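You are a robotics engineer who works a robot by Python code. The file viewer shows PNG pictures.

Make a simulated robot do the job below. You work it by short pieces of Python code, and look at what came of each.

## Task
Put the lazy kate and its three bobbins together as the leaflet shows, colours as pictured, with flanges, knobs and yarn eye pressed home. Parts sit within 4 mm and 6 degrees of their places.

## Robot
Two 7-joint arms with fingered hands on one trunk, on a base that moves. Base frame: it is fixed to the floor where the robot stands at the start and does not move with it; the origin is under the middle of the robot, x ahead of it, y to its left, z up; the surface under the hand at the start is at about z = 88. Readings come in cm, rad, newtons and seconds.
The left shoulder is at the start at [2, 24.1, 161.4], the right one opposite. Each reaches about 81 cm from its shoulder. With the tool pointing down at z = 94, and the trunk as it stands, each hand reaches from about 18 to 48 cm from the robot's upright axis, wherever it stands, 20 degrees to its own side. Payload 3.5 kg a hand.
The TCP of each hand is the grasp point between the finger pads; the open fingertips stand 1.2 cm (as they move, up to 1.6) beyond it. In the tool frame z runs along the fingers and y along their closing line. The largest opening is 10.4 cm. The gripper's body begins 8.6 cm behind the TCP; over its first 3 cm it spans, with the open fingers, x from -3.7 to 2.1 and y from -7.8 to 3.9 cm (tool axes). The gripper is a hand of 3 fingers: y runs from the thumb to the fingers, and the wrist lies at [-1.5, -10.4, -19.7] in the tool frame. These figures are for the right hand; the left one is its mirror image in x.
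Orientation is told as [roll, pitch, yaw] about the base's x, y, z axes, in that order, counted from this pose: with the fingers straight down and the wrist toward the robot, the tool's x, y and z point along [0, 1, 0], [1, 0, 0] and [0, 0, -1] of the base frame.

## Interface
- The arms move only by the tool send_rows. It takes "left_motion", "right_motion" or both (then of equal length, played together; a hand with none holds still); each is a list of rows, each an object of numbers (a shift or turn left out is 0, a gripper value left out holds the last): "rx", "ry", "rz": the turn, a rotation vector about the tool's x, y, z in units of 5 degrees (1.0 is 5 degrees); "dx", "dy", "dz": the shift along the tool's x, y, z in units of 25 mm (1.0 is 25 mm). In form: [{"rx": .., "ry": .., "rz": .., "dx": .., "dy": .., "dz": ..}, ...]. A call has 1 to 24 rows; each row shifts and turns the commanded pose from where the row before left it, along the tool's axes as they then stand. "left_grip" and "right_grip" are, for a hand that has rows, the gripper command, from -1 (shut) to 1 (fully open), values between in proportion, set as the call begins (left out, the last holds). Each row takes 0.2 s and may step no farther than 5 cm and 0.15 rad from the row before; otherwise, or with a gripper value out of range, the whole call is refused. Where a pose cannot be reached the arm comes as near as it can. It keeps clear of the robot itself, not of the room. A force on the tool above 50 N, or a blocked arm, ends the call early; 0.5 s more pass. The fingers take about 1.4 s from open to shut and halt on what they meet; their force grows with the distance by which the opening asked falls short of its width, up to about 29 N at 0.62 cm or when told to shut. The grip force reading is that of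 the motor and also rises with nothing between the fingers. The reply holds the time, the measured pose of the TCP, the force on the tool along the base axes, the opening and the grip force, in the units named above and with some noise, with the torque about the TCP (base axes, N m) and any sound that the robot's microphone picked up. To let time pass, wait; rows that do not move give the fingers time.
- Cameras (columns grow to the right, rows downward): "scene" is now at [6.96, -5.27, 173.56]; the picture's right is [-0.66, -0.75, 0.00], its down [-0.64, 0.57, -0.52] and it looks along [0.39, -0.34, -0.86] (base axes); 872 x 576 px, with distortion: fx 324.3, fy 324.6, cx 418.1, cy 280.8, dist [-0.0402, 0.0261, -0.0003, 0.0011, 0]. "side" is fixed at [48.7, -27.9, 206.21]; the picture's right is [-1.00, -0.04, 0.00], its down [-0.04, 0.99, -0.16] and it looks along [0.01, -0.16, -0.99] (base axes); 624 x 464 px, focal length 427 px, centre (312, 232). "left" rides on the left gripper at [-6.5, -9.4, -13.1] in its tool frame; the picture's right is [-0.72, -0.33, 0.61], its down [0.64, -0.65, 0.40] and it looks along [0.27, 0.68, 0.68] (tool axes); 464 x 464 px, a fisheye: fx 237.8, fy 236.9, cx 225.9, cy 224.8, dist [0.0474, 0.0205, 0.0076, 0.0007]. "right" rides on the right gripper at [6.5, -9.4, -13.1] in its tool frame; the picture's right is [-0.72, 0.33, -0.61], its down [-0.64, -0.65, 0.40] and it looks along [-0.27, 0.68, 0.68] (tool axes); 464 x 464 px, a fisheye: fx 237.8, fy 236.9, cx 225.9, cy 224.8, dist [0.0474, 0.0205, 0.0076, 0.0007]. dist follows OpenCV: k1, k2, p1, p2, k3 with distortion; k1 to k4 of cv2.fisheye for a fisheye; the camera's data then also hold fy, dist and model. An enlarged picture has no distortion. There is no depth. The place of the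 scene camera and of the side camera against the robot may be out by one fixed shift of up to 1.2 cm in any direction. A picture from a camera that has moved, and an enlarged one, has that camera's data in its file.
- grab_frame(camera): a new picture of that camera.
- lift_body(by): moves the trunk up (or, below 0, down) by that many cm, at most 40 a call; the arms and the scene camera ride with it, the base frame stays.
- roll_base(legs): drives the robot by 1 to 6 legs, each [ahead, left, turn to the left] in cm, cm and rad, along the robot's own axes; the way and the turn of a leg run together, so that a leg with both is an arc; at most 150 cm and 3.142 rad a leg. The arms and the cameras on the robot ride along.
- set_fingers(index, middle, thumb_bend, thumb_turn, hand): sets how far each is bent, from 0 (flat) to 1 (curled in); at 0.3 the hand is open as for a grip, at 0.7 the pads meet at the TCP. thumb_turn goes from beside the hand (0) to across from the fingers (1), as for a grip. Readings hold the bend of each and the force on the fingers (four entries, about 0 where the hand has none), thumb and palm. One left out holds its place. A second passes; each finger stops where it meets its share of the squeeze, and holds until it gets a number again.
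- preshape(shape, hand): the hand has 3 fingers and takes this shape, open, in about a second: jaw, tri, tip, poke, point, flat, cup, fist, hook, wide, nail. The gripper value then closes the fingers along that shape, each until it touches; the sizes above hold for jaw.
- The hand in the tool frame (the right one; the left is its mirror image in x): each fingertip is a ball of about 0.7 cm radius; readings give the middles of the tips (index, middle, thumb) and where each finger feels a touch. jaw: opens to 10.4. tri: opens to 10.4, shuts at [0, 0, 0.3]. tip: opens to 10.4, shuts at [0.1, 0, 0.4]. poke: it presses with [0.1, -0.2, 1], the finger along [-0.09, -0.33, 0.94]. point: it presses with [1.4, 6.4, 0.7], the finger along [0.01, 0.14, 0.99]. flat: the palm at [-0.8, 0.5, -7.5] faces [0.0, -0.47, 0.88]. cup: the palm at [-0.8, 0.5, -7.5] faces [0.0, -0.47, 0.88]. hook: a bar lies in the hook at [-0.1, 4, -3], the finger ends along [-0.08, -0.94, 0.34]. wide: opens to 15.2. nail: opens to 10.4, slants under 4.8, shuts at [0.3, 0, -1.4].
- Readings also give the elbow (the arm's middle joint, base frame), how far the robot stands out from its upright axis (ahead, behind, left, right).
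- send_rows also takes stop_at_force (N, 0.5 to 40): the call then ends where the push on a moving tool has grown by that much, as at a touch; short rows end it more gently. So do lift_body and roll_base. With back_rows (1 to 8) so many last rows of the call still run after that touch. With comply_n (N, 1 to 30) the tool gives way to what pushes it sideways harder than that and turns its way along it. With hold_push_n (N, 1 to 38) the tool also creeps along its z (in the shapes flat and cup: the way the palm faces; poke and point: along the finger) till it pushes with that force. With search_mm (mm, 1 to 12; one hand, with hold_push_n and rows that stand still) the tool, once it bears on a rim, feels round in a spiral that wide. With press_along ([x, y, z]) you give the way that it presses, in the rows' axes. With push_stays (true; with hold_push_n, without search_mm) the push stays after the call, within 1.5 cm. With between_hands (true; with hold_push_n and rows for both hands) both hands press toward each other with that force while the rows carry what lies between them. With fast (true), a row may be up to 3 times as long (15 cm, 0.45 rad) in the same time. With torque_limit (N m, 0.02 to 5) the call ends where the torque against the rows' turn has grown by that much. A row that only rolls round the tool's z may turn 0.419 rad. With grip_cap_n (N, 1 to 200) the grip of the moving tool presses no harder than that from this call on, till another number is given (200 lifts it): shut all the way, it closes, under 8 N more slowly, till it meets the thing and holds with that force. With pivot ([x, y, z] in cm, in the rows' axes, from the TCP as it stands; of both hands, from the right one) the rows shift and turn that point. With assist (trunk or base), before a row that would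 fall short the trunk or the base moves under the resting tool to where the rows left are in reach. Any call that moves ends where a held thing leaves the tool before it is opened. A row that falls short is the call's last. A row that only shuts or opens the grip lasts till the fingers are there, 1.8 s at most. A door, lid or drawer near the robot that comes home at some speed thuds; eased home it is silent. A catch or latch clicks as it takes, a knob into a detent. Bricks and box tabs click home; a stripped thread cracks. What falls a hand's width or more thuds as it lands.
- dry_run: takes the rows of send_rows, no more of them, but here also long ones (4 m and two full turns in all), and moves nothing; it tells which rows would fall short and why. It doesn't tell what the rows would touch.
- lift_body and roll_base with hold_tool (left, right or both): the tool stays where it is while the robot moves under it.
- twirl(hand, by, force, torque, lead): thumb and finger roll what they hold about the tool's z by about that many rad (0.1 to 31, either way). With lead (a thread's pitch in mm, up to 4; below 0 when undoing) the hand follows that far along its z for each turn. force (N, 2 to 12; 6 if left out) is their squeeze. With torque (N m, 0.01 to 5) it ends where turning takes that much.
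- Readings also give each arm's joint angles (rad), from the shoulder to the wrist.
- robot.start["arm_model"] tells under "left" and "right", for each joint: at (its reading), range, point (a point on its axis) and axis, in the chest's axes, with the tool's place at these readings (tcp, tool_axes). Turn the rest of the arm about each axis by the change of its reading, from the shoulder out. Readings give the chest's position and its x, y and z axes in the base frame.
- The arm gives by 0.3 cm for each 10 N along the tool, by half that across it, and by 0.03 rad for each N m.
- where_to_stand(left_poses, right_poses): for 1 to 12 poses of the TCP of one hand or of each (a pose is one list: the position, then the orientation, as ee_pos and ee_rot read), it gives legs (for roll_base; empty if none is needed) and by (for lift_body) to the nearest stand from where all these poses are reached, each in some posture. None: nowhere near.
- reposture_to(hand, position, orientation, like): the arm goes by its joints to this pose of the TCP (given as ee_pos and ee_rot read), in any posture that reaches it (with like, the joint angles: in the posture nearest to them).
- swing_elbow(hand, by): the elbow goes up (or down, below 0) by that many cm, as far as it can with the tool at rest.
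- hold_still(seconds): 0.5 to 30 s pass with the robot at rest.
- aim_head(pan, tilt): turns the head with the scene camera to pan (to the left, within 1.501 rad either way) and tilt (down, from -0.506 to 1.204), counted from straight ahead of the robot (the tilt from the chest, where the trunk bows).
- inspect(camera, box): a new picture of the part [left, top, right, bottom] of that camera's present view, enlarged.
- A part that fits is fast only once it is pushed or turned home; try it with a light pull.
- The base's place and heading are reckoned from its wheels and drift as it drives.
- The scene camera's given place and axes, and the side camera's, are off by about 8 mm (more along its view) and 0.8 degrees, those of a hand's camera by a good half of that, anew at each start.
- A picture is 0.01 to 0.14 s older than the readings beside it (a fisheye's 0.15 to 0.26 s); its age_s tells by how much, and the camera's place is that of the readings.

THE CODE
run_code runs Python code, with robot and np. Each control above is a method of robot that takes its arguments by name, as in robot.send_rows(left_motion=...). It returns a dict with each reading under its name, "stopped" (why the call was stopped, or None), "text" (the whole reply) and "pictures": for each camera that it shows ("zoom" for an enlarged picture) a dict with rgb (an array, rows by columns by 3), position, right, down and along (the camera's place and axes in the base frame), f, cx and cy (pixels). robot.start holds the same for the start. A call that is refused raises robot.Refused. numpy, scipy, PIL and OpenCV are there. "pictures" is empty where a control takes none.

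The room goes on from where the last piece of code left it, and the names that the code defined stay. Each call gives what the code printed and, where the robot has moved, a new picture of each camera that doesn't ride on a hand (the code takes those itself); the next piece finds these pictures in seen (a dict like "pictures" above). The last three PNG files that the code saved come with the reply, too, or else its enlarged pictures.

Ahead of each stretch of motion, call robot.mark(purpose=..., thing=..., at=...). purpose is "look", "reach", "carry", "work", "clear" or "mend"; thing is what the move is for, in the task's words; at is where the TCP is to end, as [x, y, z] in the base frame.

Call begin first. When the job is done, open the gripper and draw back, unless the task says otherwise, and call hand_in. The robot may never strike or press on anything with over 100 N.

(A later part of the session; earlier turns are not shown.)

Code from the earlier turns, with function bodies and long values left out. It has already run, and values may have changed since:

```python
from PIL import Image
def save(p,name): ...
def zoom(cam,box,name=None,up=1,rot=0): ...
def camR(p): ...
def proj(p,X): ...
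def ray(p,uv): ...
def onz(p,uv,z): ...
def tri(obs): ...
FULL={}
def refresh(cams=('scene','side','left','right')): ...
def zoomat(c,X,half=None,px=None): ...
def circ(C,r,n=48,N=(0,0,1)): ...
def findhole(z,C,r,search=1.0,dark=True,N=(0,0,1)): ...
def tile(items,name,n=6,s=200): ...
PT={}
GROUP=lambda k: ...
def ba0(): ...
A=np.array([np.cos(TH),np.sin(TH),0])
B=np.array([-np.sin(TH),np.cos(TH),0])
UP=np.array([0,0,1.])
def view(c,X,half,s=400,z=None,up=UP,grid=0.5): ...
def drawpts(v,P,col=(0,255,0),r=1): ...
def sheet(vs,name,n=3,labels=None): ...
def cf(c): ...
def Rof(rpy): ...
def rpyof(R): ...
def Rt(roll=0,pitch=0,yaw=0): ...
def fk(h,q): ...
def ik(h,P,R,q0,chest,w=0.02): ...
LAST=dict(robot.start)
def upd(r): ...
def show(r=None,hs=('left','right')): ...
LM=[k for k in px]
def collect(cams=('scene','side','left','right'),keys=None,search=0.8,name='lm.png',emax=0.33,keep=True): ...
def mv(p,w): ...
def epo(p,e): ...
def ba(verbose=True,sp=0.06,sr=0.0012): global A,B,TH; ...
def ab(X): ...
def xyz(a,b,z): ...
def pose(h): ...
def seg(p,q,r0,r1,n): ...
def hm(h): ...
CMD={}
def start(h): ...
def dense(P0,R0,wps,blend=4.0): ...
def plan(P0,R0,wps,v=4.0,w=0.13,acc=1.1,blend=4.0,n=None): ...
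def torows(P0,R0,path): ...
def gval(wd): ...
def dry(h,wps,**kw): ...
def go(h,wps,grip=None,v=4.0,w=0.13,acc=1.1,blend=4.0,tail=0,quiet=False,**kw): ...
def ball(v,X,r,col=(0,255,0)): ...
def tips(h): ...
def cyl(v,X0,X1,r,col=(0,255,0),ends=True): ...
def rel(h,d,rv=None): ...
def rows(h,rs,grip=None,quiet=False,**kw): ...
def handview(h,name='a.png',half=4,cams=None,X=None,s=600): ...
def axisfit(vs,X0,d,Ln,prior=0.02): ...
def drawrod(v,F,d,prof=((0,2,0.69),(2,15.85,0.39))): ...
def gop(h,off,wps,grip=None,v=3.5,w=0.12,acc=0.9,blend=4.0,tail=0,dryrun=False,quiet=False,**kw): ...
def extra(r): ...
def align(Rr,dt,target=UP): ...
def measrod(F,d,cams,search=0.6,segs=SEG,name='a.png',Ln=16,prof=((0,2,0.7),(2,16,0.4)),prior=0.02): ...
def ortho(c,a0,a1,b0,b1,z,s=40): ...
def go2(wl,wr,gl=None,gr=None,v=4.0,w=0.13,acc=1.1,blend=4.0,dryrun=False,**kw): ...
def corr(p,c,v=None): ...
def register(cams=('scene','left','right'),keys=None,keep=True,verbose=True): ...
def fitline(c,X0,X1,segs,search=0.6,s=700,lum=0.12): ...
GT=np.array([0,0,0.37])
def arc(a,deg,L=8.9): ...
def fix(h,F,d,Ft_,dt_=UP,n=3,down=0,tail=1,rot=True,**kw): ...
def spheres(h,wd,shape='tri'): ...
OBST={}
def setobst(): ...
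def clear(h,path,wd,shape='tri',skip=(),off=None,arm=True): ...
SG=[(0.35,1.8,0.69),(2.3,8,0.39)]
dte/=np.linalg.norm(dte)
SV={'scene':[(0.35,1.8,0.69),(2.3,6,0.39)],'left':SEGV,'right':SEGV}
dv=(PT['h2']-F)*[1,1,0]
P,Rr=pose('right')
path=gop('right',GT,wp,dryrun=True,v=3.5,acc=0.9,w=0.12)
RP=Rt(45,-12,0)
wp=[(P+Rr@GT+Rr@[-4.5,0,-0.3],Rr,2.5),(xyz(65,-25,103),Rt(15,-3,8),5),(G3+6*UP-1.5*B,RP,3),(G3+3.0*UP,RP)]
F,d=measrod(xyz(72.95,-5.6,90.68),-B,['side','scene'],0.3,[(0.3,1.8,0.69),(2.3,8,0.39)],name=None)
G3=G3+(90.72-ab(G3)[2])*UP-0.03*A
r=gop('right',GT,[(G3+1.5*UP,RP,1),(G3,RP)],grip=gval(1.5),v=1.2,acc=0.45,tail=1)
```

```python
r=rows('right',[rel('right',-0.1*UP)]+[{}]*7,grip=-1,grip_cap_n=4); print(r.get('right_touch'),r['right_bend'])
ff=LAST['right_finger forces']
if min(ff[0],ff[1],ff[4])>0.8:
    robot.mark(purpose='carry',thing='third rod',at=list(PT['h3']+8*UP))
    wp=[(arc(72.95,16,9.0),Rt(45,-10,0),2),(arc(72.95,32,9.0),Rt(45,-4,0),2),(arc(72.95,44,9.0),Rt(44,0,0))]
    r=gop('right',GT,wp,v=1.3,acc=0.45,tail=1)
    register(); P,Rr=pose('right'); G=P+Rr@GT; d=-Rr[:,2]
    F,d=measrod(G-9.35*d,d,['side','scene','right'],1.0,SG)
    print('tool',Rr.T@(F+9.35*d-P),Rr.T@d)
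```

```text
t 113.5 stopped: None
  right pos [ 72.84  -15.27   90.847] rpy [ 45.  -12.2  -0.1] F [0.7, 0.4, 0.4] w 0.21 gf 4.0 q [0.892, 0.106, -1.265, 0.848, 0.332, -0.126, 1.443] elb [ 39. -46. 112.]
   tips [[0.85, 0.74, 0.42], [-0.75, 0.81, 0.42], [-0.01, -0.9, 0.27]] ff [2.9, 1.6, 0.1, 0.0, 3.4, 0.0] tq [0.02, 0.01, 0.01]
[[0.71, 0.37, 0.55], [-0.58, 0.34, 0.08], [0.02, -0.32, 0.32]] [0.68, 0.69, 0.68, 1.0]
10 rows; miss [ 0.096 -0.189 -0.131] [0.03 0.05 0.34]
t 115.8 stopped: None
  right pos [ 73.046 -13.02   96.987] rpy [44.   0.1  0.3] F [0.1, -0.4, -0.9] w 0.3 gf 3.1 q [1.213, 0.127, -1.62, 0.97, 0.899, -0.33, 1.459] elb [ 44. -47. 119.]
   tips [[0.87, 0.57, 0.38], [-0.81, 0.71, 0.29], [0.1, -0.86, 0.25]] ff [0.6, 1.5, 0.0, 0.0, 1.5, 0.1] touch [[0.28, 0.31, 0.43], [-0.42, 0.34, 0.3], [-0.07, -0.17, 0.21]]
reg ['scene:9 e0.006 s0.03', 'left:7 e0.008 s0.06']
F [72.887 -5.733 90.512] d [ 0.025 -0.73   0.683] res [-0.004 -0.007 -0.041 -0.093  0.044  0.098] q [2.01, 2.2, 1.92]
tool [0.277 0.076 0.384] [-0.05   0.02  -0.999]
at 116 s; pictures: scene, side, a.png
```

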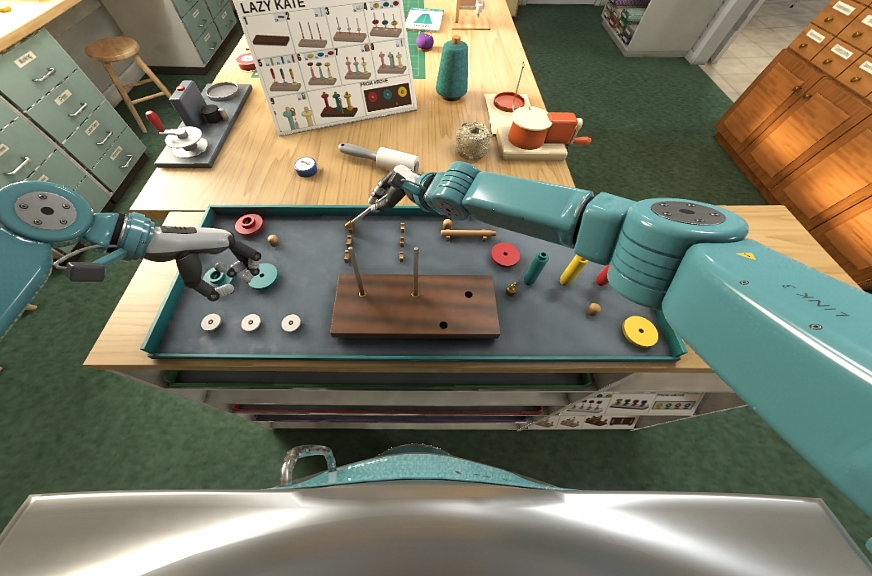

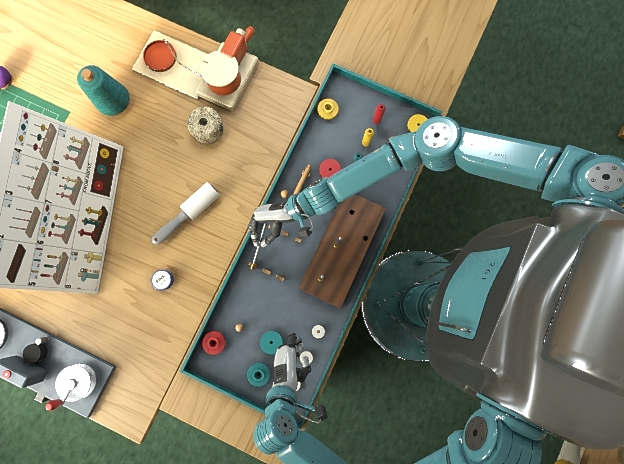

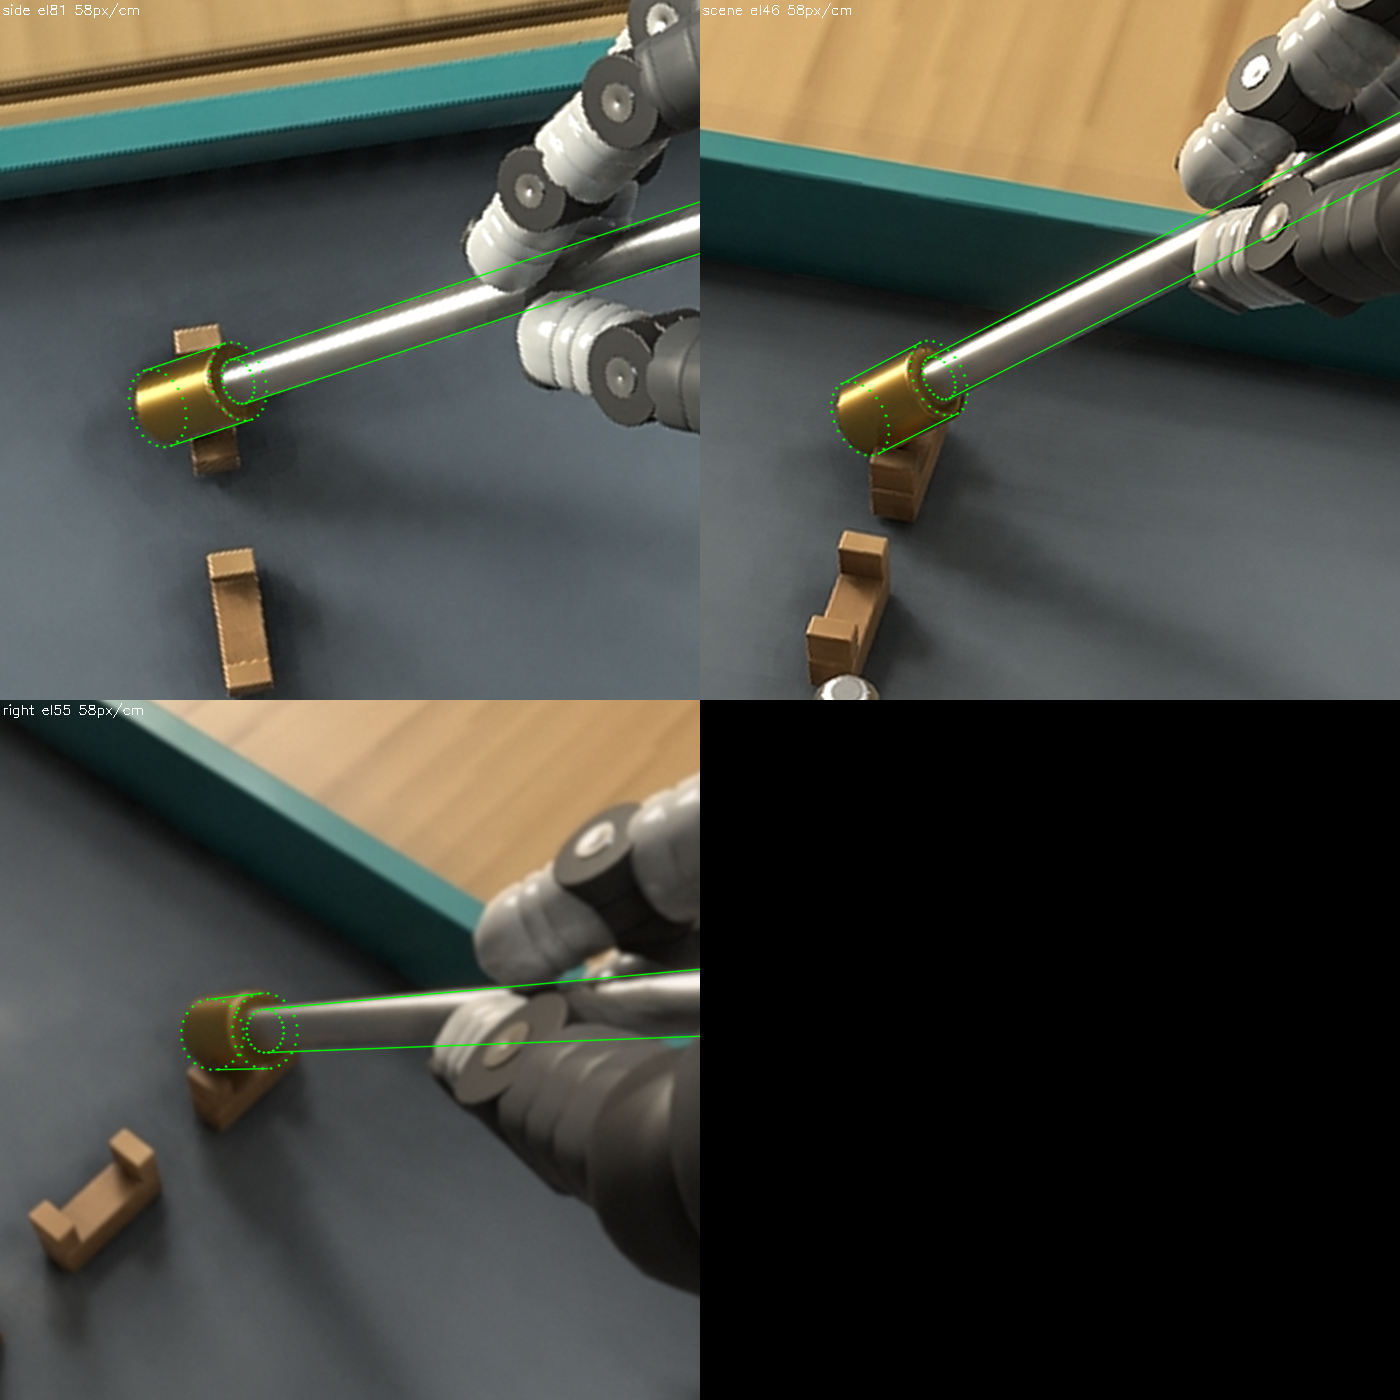

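```python
Ft=Rr.T@(F-P); dt=Rr.T@d
Rf=align(Rt(0,0,10),dte); a0,b0,z0=ab(F)
Fte=np.array([-0.04,0.28,0.4])-9.42*dte
wp=[(xyz(a0,b0+0.05,z0-0.05),Rt(24,0,0),2.0),(xyz(a0-0.3,b0-0.5,94.3),Rt(10,0,4),3),(xyz(65,-28,94.8),Rf,6),(xyz(55.3,-31.1,94.2),Rf,1.5),(PT['h3']+0.6*UP+Rf@(Ft-Fte),Rf)]
path=gop('right',Ft,wp,dryrun=True,v=3.0,w=0.09,acc=0.6); clear('right',path,0)
r=gop('right',Ft,wp,v=3.0,w=0.09,acc=0.6,tail=1,grip_cap_n=4.4)
if not r['stopped']:
    register(); P,Rr=pose('right')
    F,d=measrod(P+Rr@Fte,Rr@dte,['scene','left','right'],0.9,SV)
    print('tool',Rr.T@(F+9.42*d-P),Rr.T@d,'off',ab(F)-ab(PT['h3']))
```

```text
23 rows every row is in reach
clearance {'back': (4.39, 0, 23)}
24 rows; miss [ 0.124 -0.031 -0.   ] [0.32 0.1  0.09]
t 120.8 stopped: None
  right pos [ 54.596 -31.172 102.547] rpy [ 0.3 -2.4 10.1] F [0.3, 0.6, -0.8] w 0.22 gf 4.7 q [1.464, 0.67, -1.775, 2.217, 0.585, -1.335, 1.552] elb [ 42. -62. 127.]
   tips [[0.78, 0.57, 0.44], [-0.87, 0.62, 0.27], [-0.04, -0.69, 0.19]] ff [2.5, 2.2, 0.1, 0.0, 2.4, 0.0] touch [[0.29, 0.4, 0.35], [-0.37, 0.37, 0.32], [-0.02, -0.09, 0.31]]
reg ['scene:6 e0.004 s0.01', 'left:6 e0.010 s0.05', 'right:6 e0.007 s0.12']
F [ 54.3   -31.93   92.737] d [0.069 0.074 0.995] res [ 0.021  0.045  0.003  0.004 -0.032 -0.037] q [1.7, 1.86, 1.92]
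tool [-0.122  0.323  0.451] [ 0.066  0.123 -0.99 ] off [-0.472 -0.801  0.597]
at 121 s; pictures: scene, side, a.png
```

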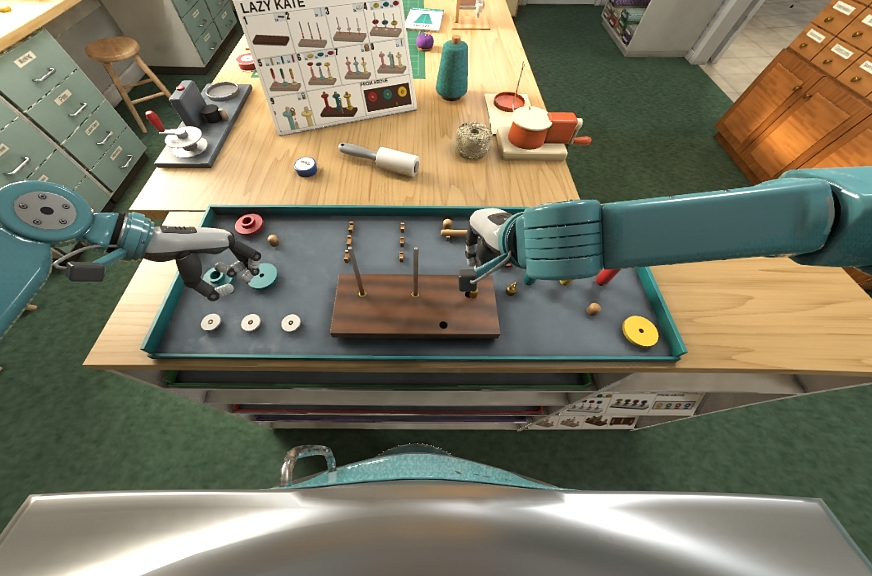

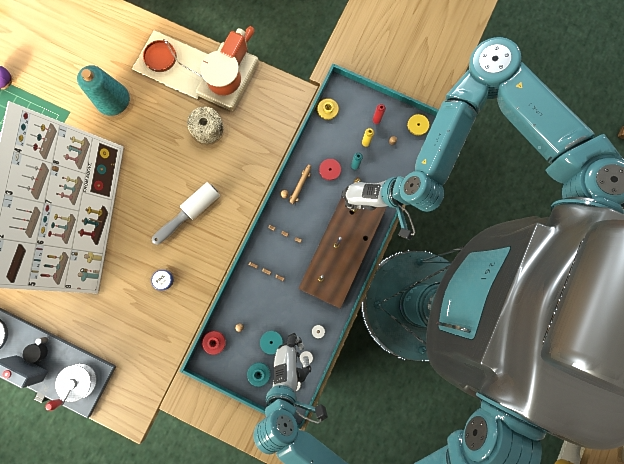

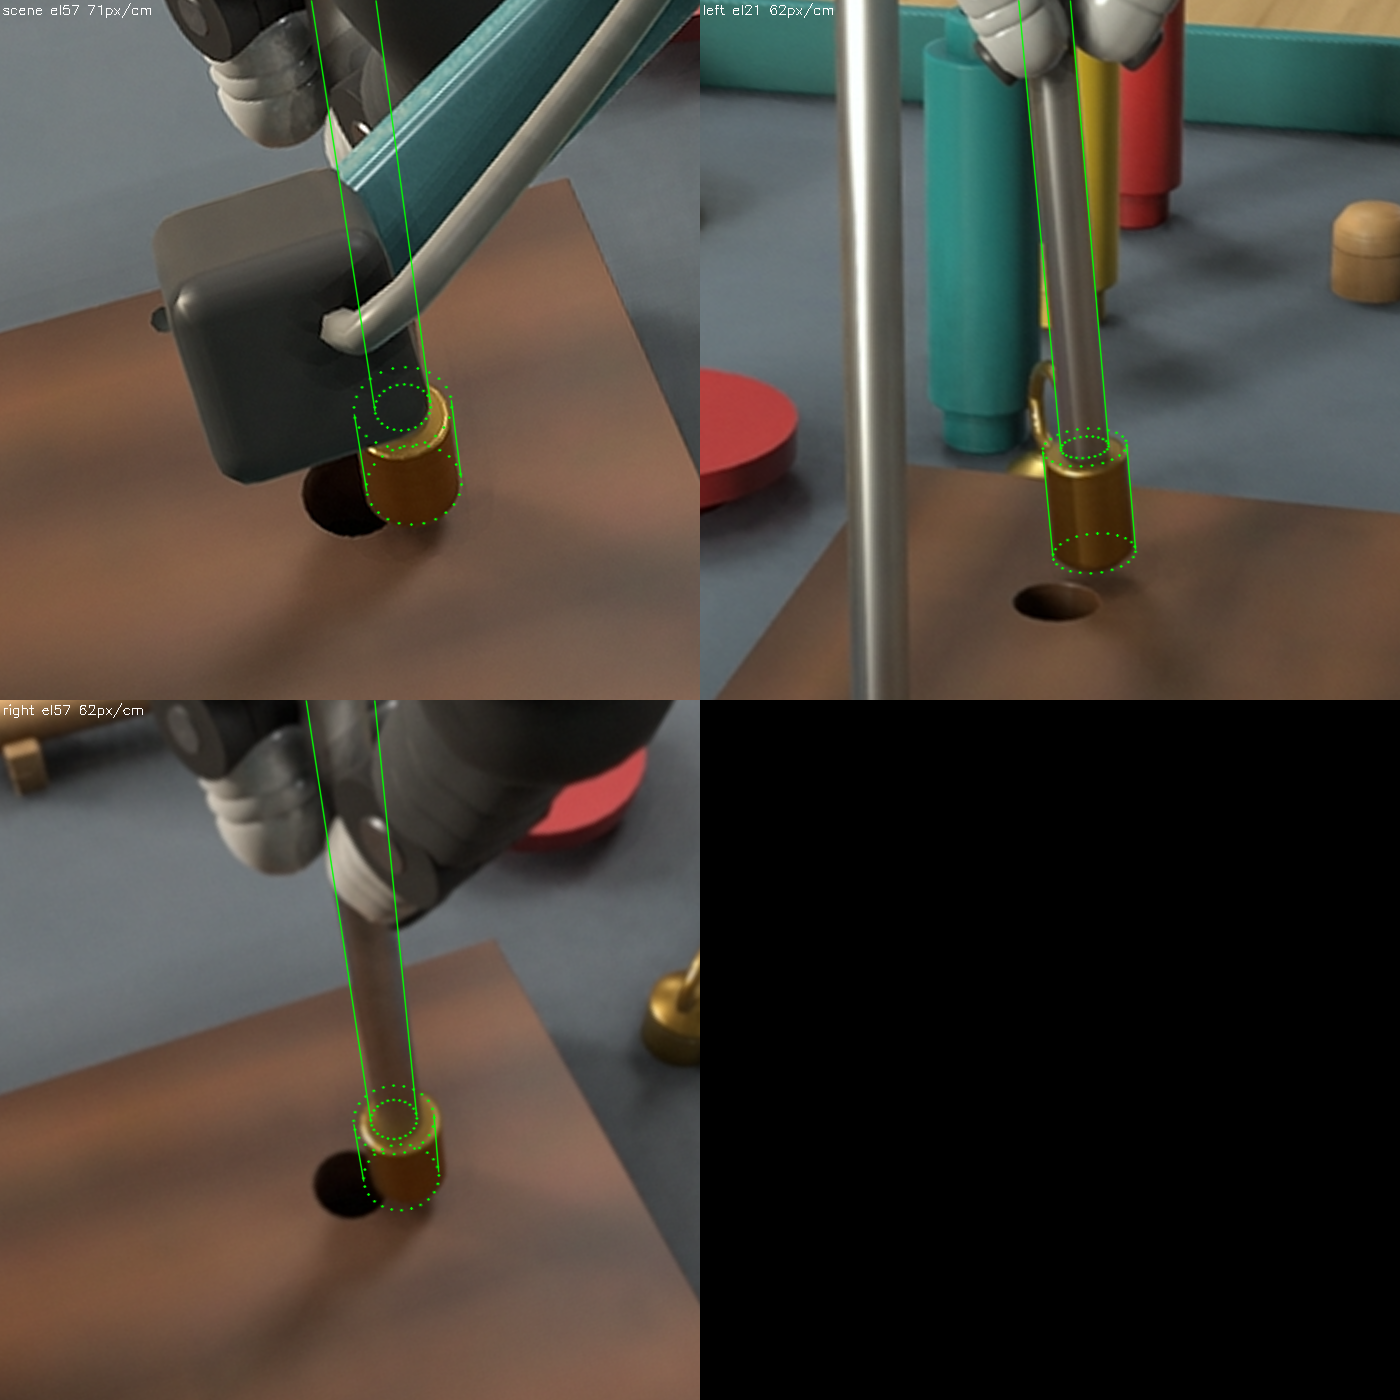

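```python
F,d=measrod(F-0.05*d,d,['left','right'],0.4,SV,name=None)
r,Ft,dt=fix('right',F,d,PT['h3']+0.3*UP,n=4); print(r.get('right_touch'))
register(); P,Rr=pose('right')
F,d=measrod(P+Rr@Ft,Rr@dt,['left','right'],0.5,SV)
print('off',ab(F)-ab(PT['h3']))
```

```text
F [ 54.34  -32.085  92.696] d [0.066 0.093 0.993] res [ 0. -0. -0.  0.] q [1.8, 1.69]
t 121.9 stopped: None
  right pos [ 54.407 -31.416 102.227] rpy [ 4.8 -7.1 10. ] F [0.2, -0.5, -1.4] w 0.22 gf 4.2 q [1.401, 0.744, -1.782, 2.274, 0.419, -1.269, 1.616] elb [ 40. -64. 126.]
   tips [[0.78, 0.57, 0.44], [-0.87, 0.62, 0.27], [-0.04, -0.69, 0.19]] ff [2.5, 2.2, 0.1, 0.0, 2.4, 0.0] tq [0.04, 0.01, -0.02]
[[0.36, 0.38, 0.29], [-0.4, 0.38, 0.32], [0.08, -0.08, 0.37]]
reg ['scene:6 e0.005 s0.03', 'left:6 e0.020 s0.05', 'right:4 e0.030 s0.27']
F [ 54.665 -31.563  92.339] d [0.007 0.023 1.   ] res [-0. -0. -0.  0.] q [2.06, 1.79]
off [-0.107 -0.434  0.199]
at 122 s; pictures: scene, side, a.png
```

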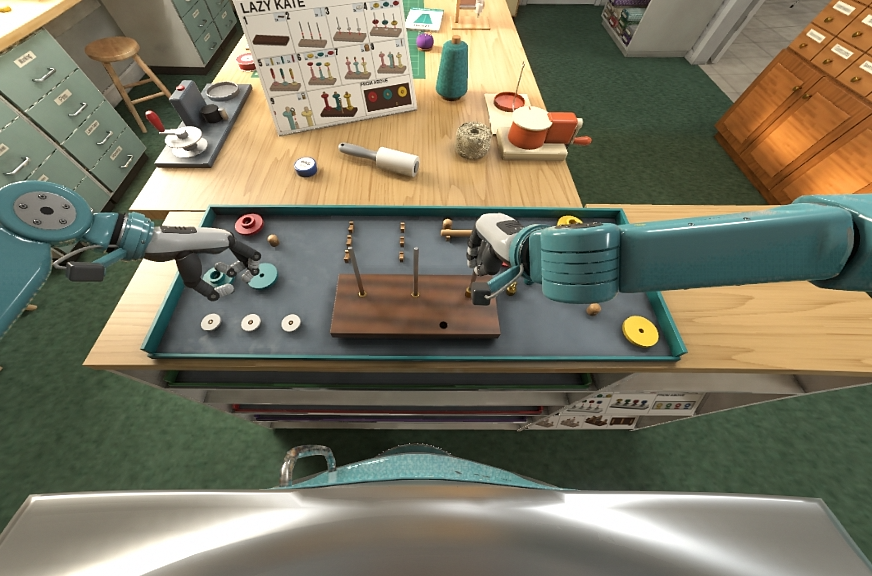

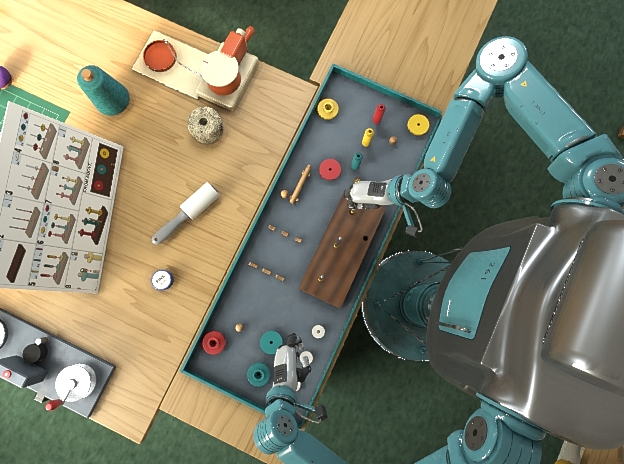

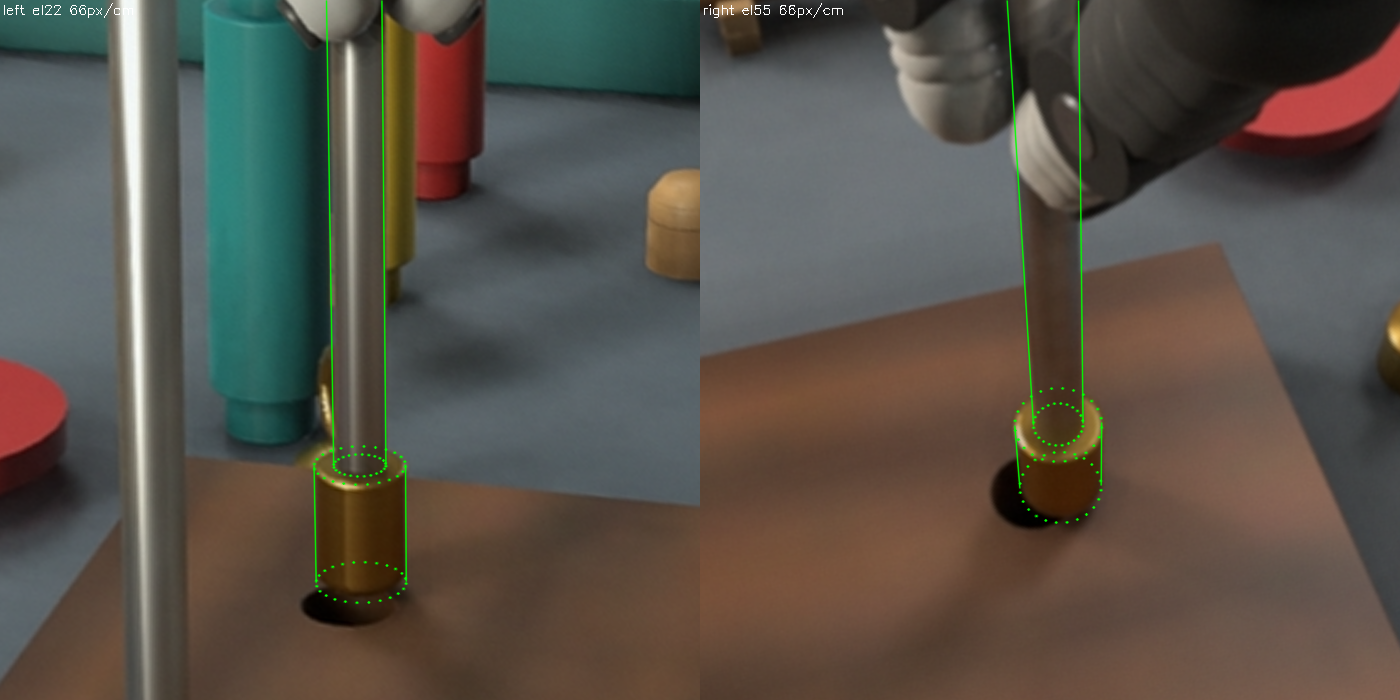

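```python
LM.remove('h3')
r,Ft,dt=fix('right',F,d,PT['h3']+0.2*UP,n=2,tail=2,rot=False,quiet=True); show(hs=('right',))
register(); P,Rr=pose('right')
F,d=measrod(P+Rr@Ft,Rr@dt,['left','right'],0.4,SV)
print('off',ab(F)-ab(PT['h3']))
```

```text
t 122.8 stopped: None
  right pos [ 54.636 -30.83  102.237] rpy [ 4.9 -7.2 10. ] F [0.2, 0.7, -1.0] w 0.22 gf 3.8 q [1.4, 0.723, -1.777, 2.262, 0.422, -1.278, 1.618] elb [ 40. -64. 126.]
reg ['scene:6 e0.005 s0.03', 'left:5 e0.005 s0.06', 'right:4 e0.004 s0.03']
F [ 54.774 -30.662  92.343] d [0.009 0.008 1.   ] res [-0. -0.  0.  0.] q [2.22, 1.78]
off [0.002 0.467 0.203]
at 123 s; pictures: scene, side, a.png
```

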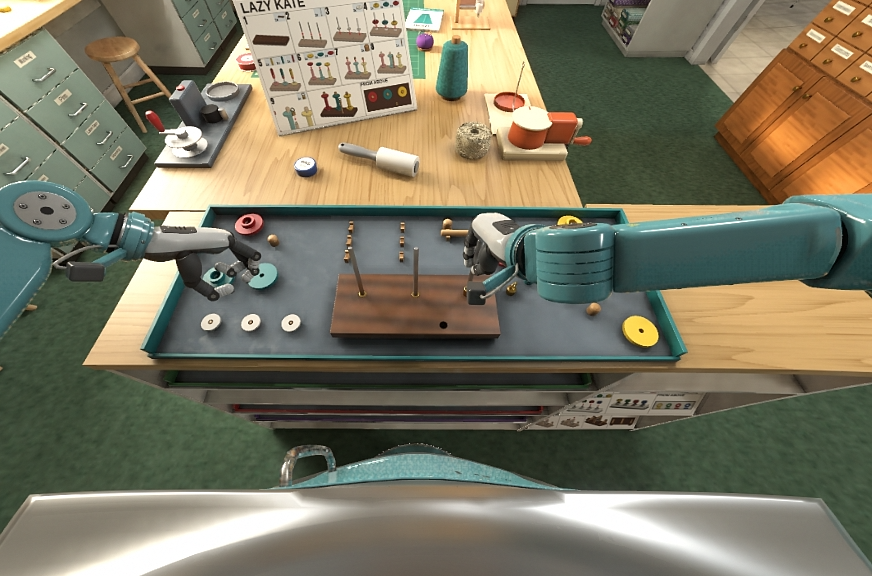

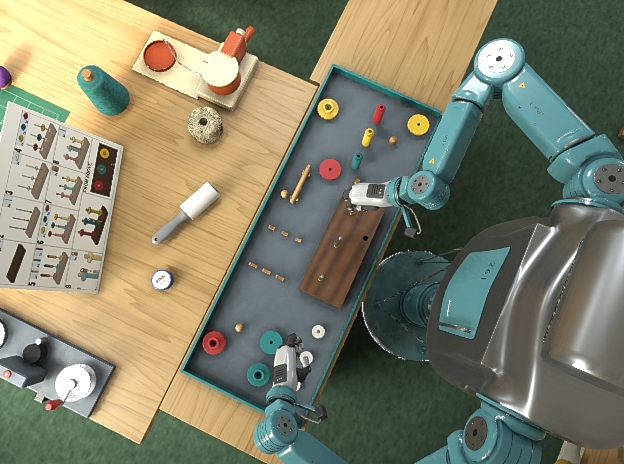

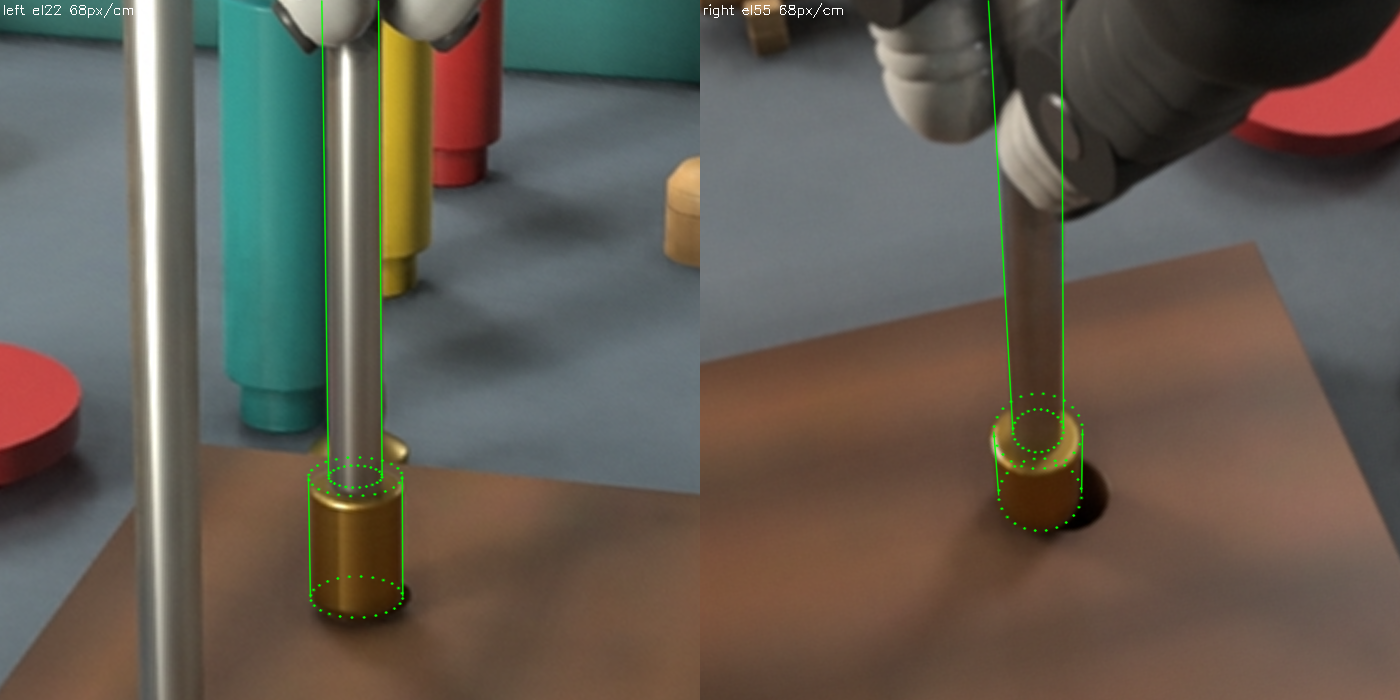

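```python
robot.mark(purpose='work',thing='third rod',at=list(pose('right')[0]-2.2*UP))
dv=(PT['h3']-F)*[1,1,0]
r=rows('right',[rel('right',dv*0.6),rel('right',dv*0.4),{},{}]+[rel('right',-x*UP) for x in(0.15,0.2,0.3,0.4,0.45,0.35,0.25,0.15)]+[{}],stop_at_force=2.2); print(r.get('right_touch'))
vs=handview('right',half=3,cams=['left','scene','right'],X=PT['h3']+1*UP,s=460)
```

```text
>> stopped in row 13 (right hand): the force on the tool changed by as much as was asked; the commanded pose now lies on the row's line, as far along as the tool got
t 125.9 stopped: stopped in row 13 (right hand): the force on the tool changed by as much as was asked; the commanded pose now lies on the row's line, as far along as the tool got
  right pos [ 54.438 -31.337 100.087] rpy [ 4.9 -7.2 10. ] F [0.1, 0.0, 0.6] w 0.21 gf 4.8 q [1.374, 0.733, -1.82, 2.238, 0.36, -1.236, 1.639] elb [ 40. -64. 125.]
   tips [[0.78, 0.57, 0.44], [-0.87, 0.62, 0.27], [-0.04, -0.69, 0.19]] ff [2.5, 2.7, 0.1, 0.1, 2.4, 0.0] tq [-0.03, 0.0, 0.0]
[[0.41, 0.36, 0.23], [-0.4, 0.42, 0.27], [-0.02, -0.07, 0.29]]
at 126 s; pictures: scene, side, a.png
```

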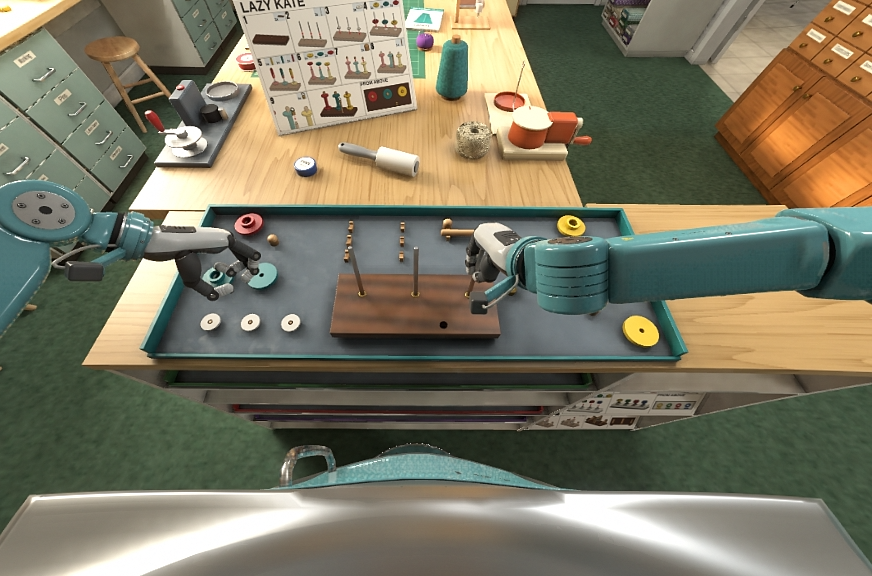

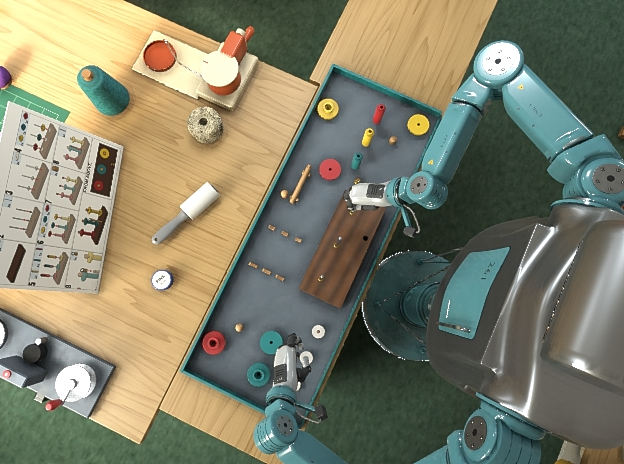

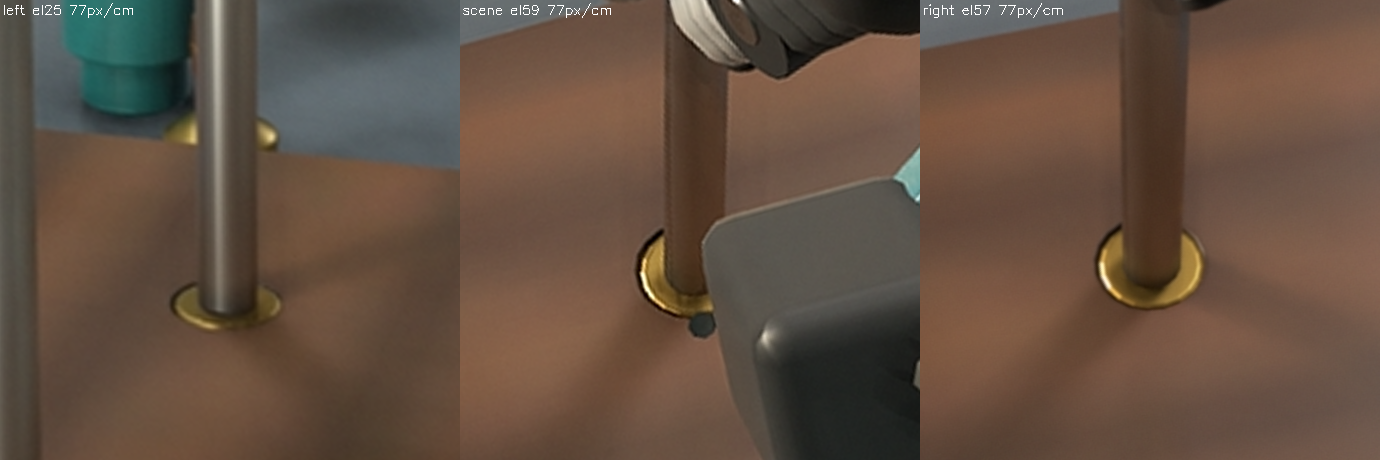

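```python
OBST['rod3']=(54.775,-31.125,92,106.15,0.4)
for roll in(-22,-26,-30):
  for yaw in(0,15,30,45):
    Rr=Rt(roll,0,yaw); out=[]
    path=[(xyz(54.775,-31.125,z)-Rr@[-0.1,0,0.35],Rr) for z in np.arange(93.1,107,1.0)]
    print(roll,yaw,end=' '); clear('left',path,3.4,'tip',arm=False)
ch=(np.array(LAST['chest position']),np.array(LAST['chest axes']).T)
for yaw in(0,20,40):
  for b in(-31.1,-11.1):
    for z in (93,108):
        q,e,pts=ik('left',xyz(54.8,b,z),Rt(-26,0,yaw),np.array([0.9,0.5,-1.2,1.9,0.3,-1.2,1.2]),ch); print(yaw,b,z,q,round(e,2),ab(pts[3]).round(0),ab(pts[5]).round(0))
```

```text
-22 0 clearance {'board': (0.17, 0, 28), 'rod3': (1.3, 0, 14), 'rod2': (1.69, 3, 4), 'floor': (3.21, 0, 28)}
-22 15 clearance {'board': (0.17, 0, 28), 'rod3': (1.3, 0, 14), 'rod2': (2.42, 4, 5), 'floor': (3.21, 0, 28)}
-22 30 clearance {'board': (0.17, 0, 28), 'rod3': (1.3, 0, 14), 'rod2': (2.57, 0, 6), 'floor': (3.21, 0, 28)}
-22 45 clearance {'board': (0.17, 0, 28), 'rod3': (1.3, 0, 14), 'rod2': (3.21, 0, 6), 'floor': (3.21, 0, 28)}
-26 0 clearance {'board': (0.16, 0, 28), 'rod2': (1.07, 3, 4), 'rod3': (1.3, 0, 14), 'floor': (3.2, 0, 28)}
-26 15 clearance {'board': (0.16, 0, 28), 'rod3': (1.3, 0, 14), 'rod2': (1.88, 0, 6), 'floor': (3.2, 0, 28)}
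-26 30 clearance {'board': (0.16, 0, 28), 'rod3': (1.3, 0, 14), 'rod2': (2.14, 0, 6), 'floor': (3.2, 0, 28)}
-26 45 clearance {'board': (0.16, 0, 28), 'rod3': (1.3, 0, 14), 'rod2': (2.98, 0, 6), 'floor': (3.2, 0, 28)}
-30 0 clearance {'board': (0.15, 0, 28), 'rod2': (0.5, 0, 4), 'rod3': (1.3, 0, 14), 'floor': (3.19, 0, 28)}
-30 15 clearance {'board': (0.15, 0, 28), 'rod3': (1.3, 0, 14), 'rod2': (1.35, 0, 6), 'floor': (3.19, 0, 28)}
-30 30 clearance {'board': (0.15, 0, 28), 'rod3': (1.3, 0, 14), 'rod2': (1.75, 0, 6), 'floor': (3.19, 0, 28)}
-30 45 clearance {'board': (0.15, 0, 28), 'rod3': (1.3, 0, 14), 'rod2': (2.81, 5, 6), 'floor': (3.19, 0, 28)}
0 -31.1 93 [ 0.678  0.176 -1.24   1.709  0.104 -1.18   1.506] 0.0 [ 35.   5. 108.] [ 44. -21. 110.]
0 -31.1 108 [ 0.927  0.134 -1.124  1.961  0.354 -1.574  1.502] 0.0 [ 40.   4. 113.] [ 44. -21. 125.]
0 -11.1 93 [ 0.605  0.804 -1.128  2.034  0.338 -0.909  1.415] 0.0 [ 29.  22. 113.] [ 44.  -1. 110.]
0 -11.1 108 [ 0.868  0.853 -0.973  2.308  0.691 -1.275  1.407] 0.0 [ 33.  24. 118.] [ 44.  -1. 125.]
20 -31.1 93 [ 0.62   0.05  -1.254  1.669 -0.136 -1.442  1.803] 0.0 [ 33.   1. 107.] [ 42. -25. 110.]
20 -31.1 108 [ 0.858 -0.024 -1.137  1.921  0.079 -1.847  1.718] 0.0 [ 39.  -1. 112.] [ 42. -25. 125.]
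20 -11.1 93 [ 0.49   0.675 -1.071  2.095  0.047 -1.242  1.729] 0.0 [ 28.  19. 110.] [ 42.  -5. 110.]
20 -11.1 108 [ 0.775  0.669 -0.932  2.378  0.4   -1.665  1.687] 0.0 [ 34.  19. 114.] [ 42.  -5. 125.]
40 -31.1 93 [ 0.608 -0.106 -1.273  1.527 -0.27  -1.679  2.071] 0.0 [ 33.  -3. 107.] [ 40. -30. 110.]
40 -31.1 108 [ 1.253 -0.079 -1.49   1.781  0.452 -1.987  2.429] 0.0 [ 44.  -3. 121.] [ 40. -30. 125.]
40 -11.1 93 [ 0.446  0.504 -1.068  2.069 -0.155 -1.568  1.953] 0.0 [ 28.  15. 107.] [ 40. -10. 110.]
40 -11.1 108 [ 0.912  0.54  -1.128  2.348  0.283 -1.987  2.066] 0.0 [ 38.  16. 115.] [ 40. -10. 125.]
at 126 s; pictures: none, as the robot has not moved
```

```python
P,Rr=pose('right')
robot.mark(purpose='clear',thing='third rod',at=list(xyz(56,-48,106)))
r=rows('right',[{},{},{'dy':0.2/2.5},{'dy':0.1/2.5}],grip=gval(3.0),quiet=True); print(LAST['right_fingertips'],LAST['right_finger forces'])
robot.mark(purpose='reach',thing='first washer',at=list(PT['w1']))
r=upd(robot.preshape(shape='tip',hand='left')); extra(r)
P,Rr=pose('right'); RW=Rt(-24,0,10)
wr=[(P+Rr@[-4.5,0,0]+0.8*UP,Rr,2.5),(xyz(56,-48,106),Rt(25,0,42))]
wl=[(PT['w1']+4*UP,RW)]
paths=go2(wl,wr,dryrun=True,v=3.5,w=0.12,acc=0.9); clear('right',paths['right'][1:],3.0); clear('left',paths['left'],4.6,'tip')
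```

```text
[[0.93, 2.16, 0.5], [-0.78, 2.13, 0.34], [0.02, -2.26, 0.22]] [0.0, 0.1, 0.0, 0.0, 0.1, 0.0]
12 every row is in reach
clearance {'rod3': (1.41, 0, 14), 'tB': (3.78, 4, 22)}
clearance {'floor': (4.27, 11, 28)}
at 129 s; pictures: scene, side
```

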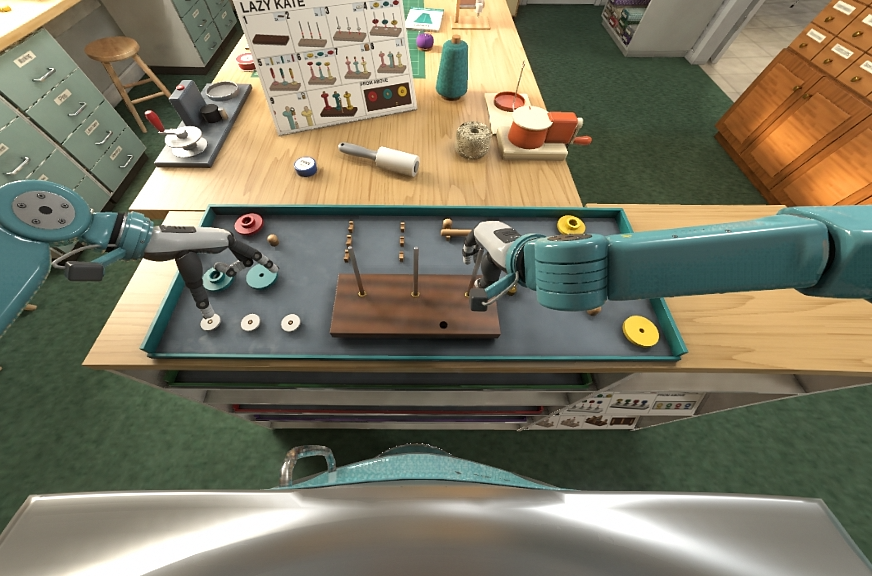

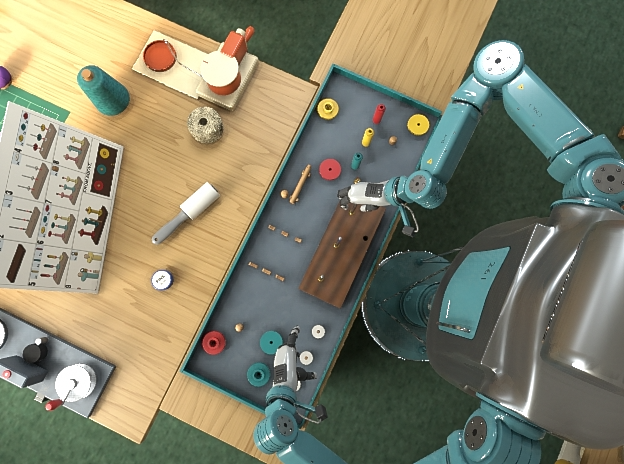

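```python
def go2(wl,wr,gl=None,gr=None,v=4.0,w=0.13,acc=1.1,blend=4.0,dryrun=False,tail=0,**kw):
    S={h:start(h) for h in('left','right')}; W={'left':wl,'right':wr}
    N=max(len(plan(*S[h],W[h],v,w,acc,blend)) for h in S)
    paths={h:plan(*S[h],W[h],v,w,acc,blend,n=N) for h in S}; rs={h:torows(*S[h],paths[h])+[{}]*tail for h in S}
    if dryrun:
        print(N,robot.dry_run(left_motion=rs['left'][:24],right_motion=rs['right'][:24])['text'].split('\n')[0]); return paths
    for i in range(0,N+tail,24):
        a={h+'_motion':rs[h][i:i+24] for h in S}
        if i==0 and gl is not None: a['left_grip']=gl
        if i==0 and gr is not None: a['right_grip']=gr
        r=upd(robot.send_rows(**a,**kw)); extra(r)
        if r['stopped']: break
    for h in S:
        if r['stopped']: CMD.pop(h,None)
        else: CMD[h]=paths[h][-1]
        print(h,N,'rows; miss',ab(pose(h)[0])-ab(paths[h][-1][0]))
    show(); return r
r=go2(wl,wr,gl=gval(4.5),v=3.5,w=0.12,acc=0.9,tail=2); print(LAST['left_fingertips'])
new=collect(cams=('scene','left','right','side'),name='lm.png'); print([(o['k'],o['cam']) for o in new]); ba()
register()
TOP={}
for i,k in enumerate(['h1','h2','h3']):
    F,d=measrod(PT[k]-2*UP,UP,['scene','right'],0.5,[(2.5,15.5,0.39)],prof=((2,16,0.4),),name=None); TOP[k]=F+16*d; print(k,'top',ab(TOP[k]),'foot',ab(F+2*d)-ab(PT[k]))
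Image.fromarray(np.hstack([FULL['left']['rgb'],FULL['right']['rgb']])).resize((1392,696),Image.LANCZOS).save('hands.png')
```

```text
left 12 rows; miss [ 0.033 -0.125  0.04 ]
right 12 rows; miss [-0.142  0.207  0.097]
t 134.1 stopped: None
  left pos [49.496  1.767 94.487] rpy [-23.8   0.3  10.3] F [-0.5, -0.1, 0.3] w 4.48 gf 0.1 q [-0.243, 0.552, -0.04, 2.274, 0.475, -1.115, 0.719] elb [ 12.  18. 106.]
  right pos [ 55.858 -47.793 106.097] rpy [25.1  0.  42.1] F [-0.2, 0.2, 0.4] w 2.92 gf 0.1 q [1.613, 1.199, -1.833, 1.709, 2.218, -0.812, -0.433] elb [ 30. -73. 131.]
[[0.08, 2.9, 0.39], [0.89, -0.41, -4.7], [0.03, -2.95, 0.32]]
[('h4', 'scene'), ('w1', 'scene'), ('yU', 'scene'), ('rU', 'scene'), ('tB', 'scene'), ('yB', 'scene'), ('rB', 'scene'), ('w1', 'left'), ('w2', 'left'), ('w3', 'left'), ('h4', 'right'), ('w1', 'right'), ('w2', 'right'), ('tB', 'right'), ('yB', 'right'), ('rB', 'right'), ('h4', 'side'), ('w1', 'side'), ('w3', 'side'), ('tU', 'side'), ('yU', 'side'), ('rU', 'side'), ('tB', 'side')]
n 444 rms 0.0037 max 0.015 TH -0.4022441854598231 h2 [ 54.775 -21.116  92.14 ] sd [0.038 0.035] 0.048390007143231606
  left [-0.099  0.363  0.02 ] [ 0.141 -0.167 -0.664] sd [0.043 0.047 0.041]
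  right [-0.081  0.214  0.184] [-0.288 -0.161  0.146] sd [0.046 0.045 0.043]
  scene [-0.506 -0.676 -0.699] [-0.707  0.469 -0.514] sd [0.048 0.055 0.056]
  scene0 [-0.456 -0.726 -0.791] [-0.8    0.475 -0.482] sd [0.106 0.132 0.092]
  side [ 0.332 -0.083 -0.226] [-0.93   0.061  0.35 ] sd [0.075 0.075 0.079]
  view shifts max [0.142 0.154 0.122 0.001 0.002 0.002] ep {0: array([ 0.061, -0.307, -0.003])}
reg ['scene:7 e0.004 s0.01', 'left:3 e0.003 s0.14', 'right:6 e0.015 s0.10']
F [ 54.76  -11.135  90.14 ] d [-0.001  0.001  1.   ] res [-0. -0.  0.  0.] q [2.04, 1.77]
h1 top [ 54.748 -11.116 106.14 ] foot [-0.013 -0.022 -0.   ]
F [ 54.766 -21.126  90.14 ] d [-0.001 -0.     1.   ] res [-0. -0.  0.  0.] q [2.43, 1.7]
h2 top [ 54.743 -21.128 106.14 ] foot [-0.011 -0.01  -0.   ]
F [ 54.77  -31.126  90.14 ] d [-0.001 -0.     1.   ] res [ 0. -0.  0.  0.] q [2.26, 1.66]
h3 top [ 54.748 -31.132 106.14 ] foot [-0.005  0.004 -0.   ]
at 134 s; pictures: scene, side, lm.png, hands.png
```

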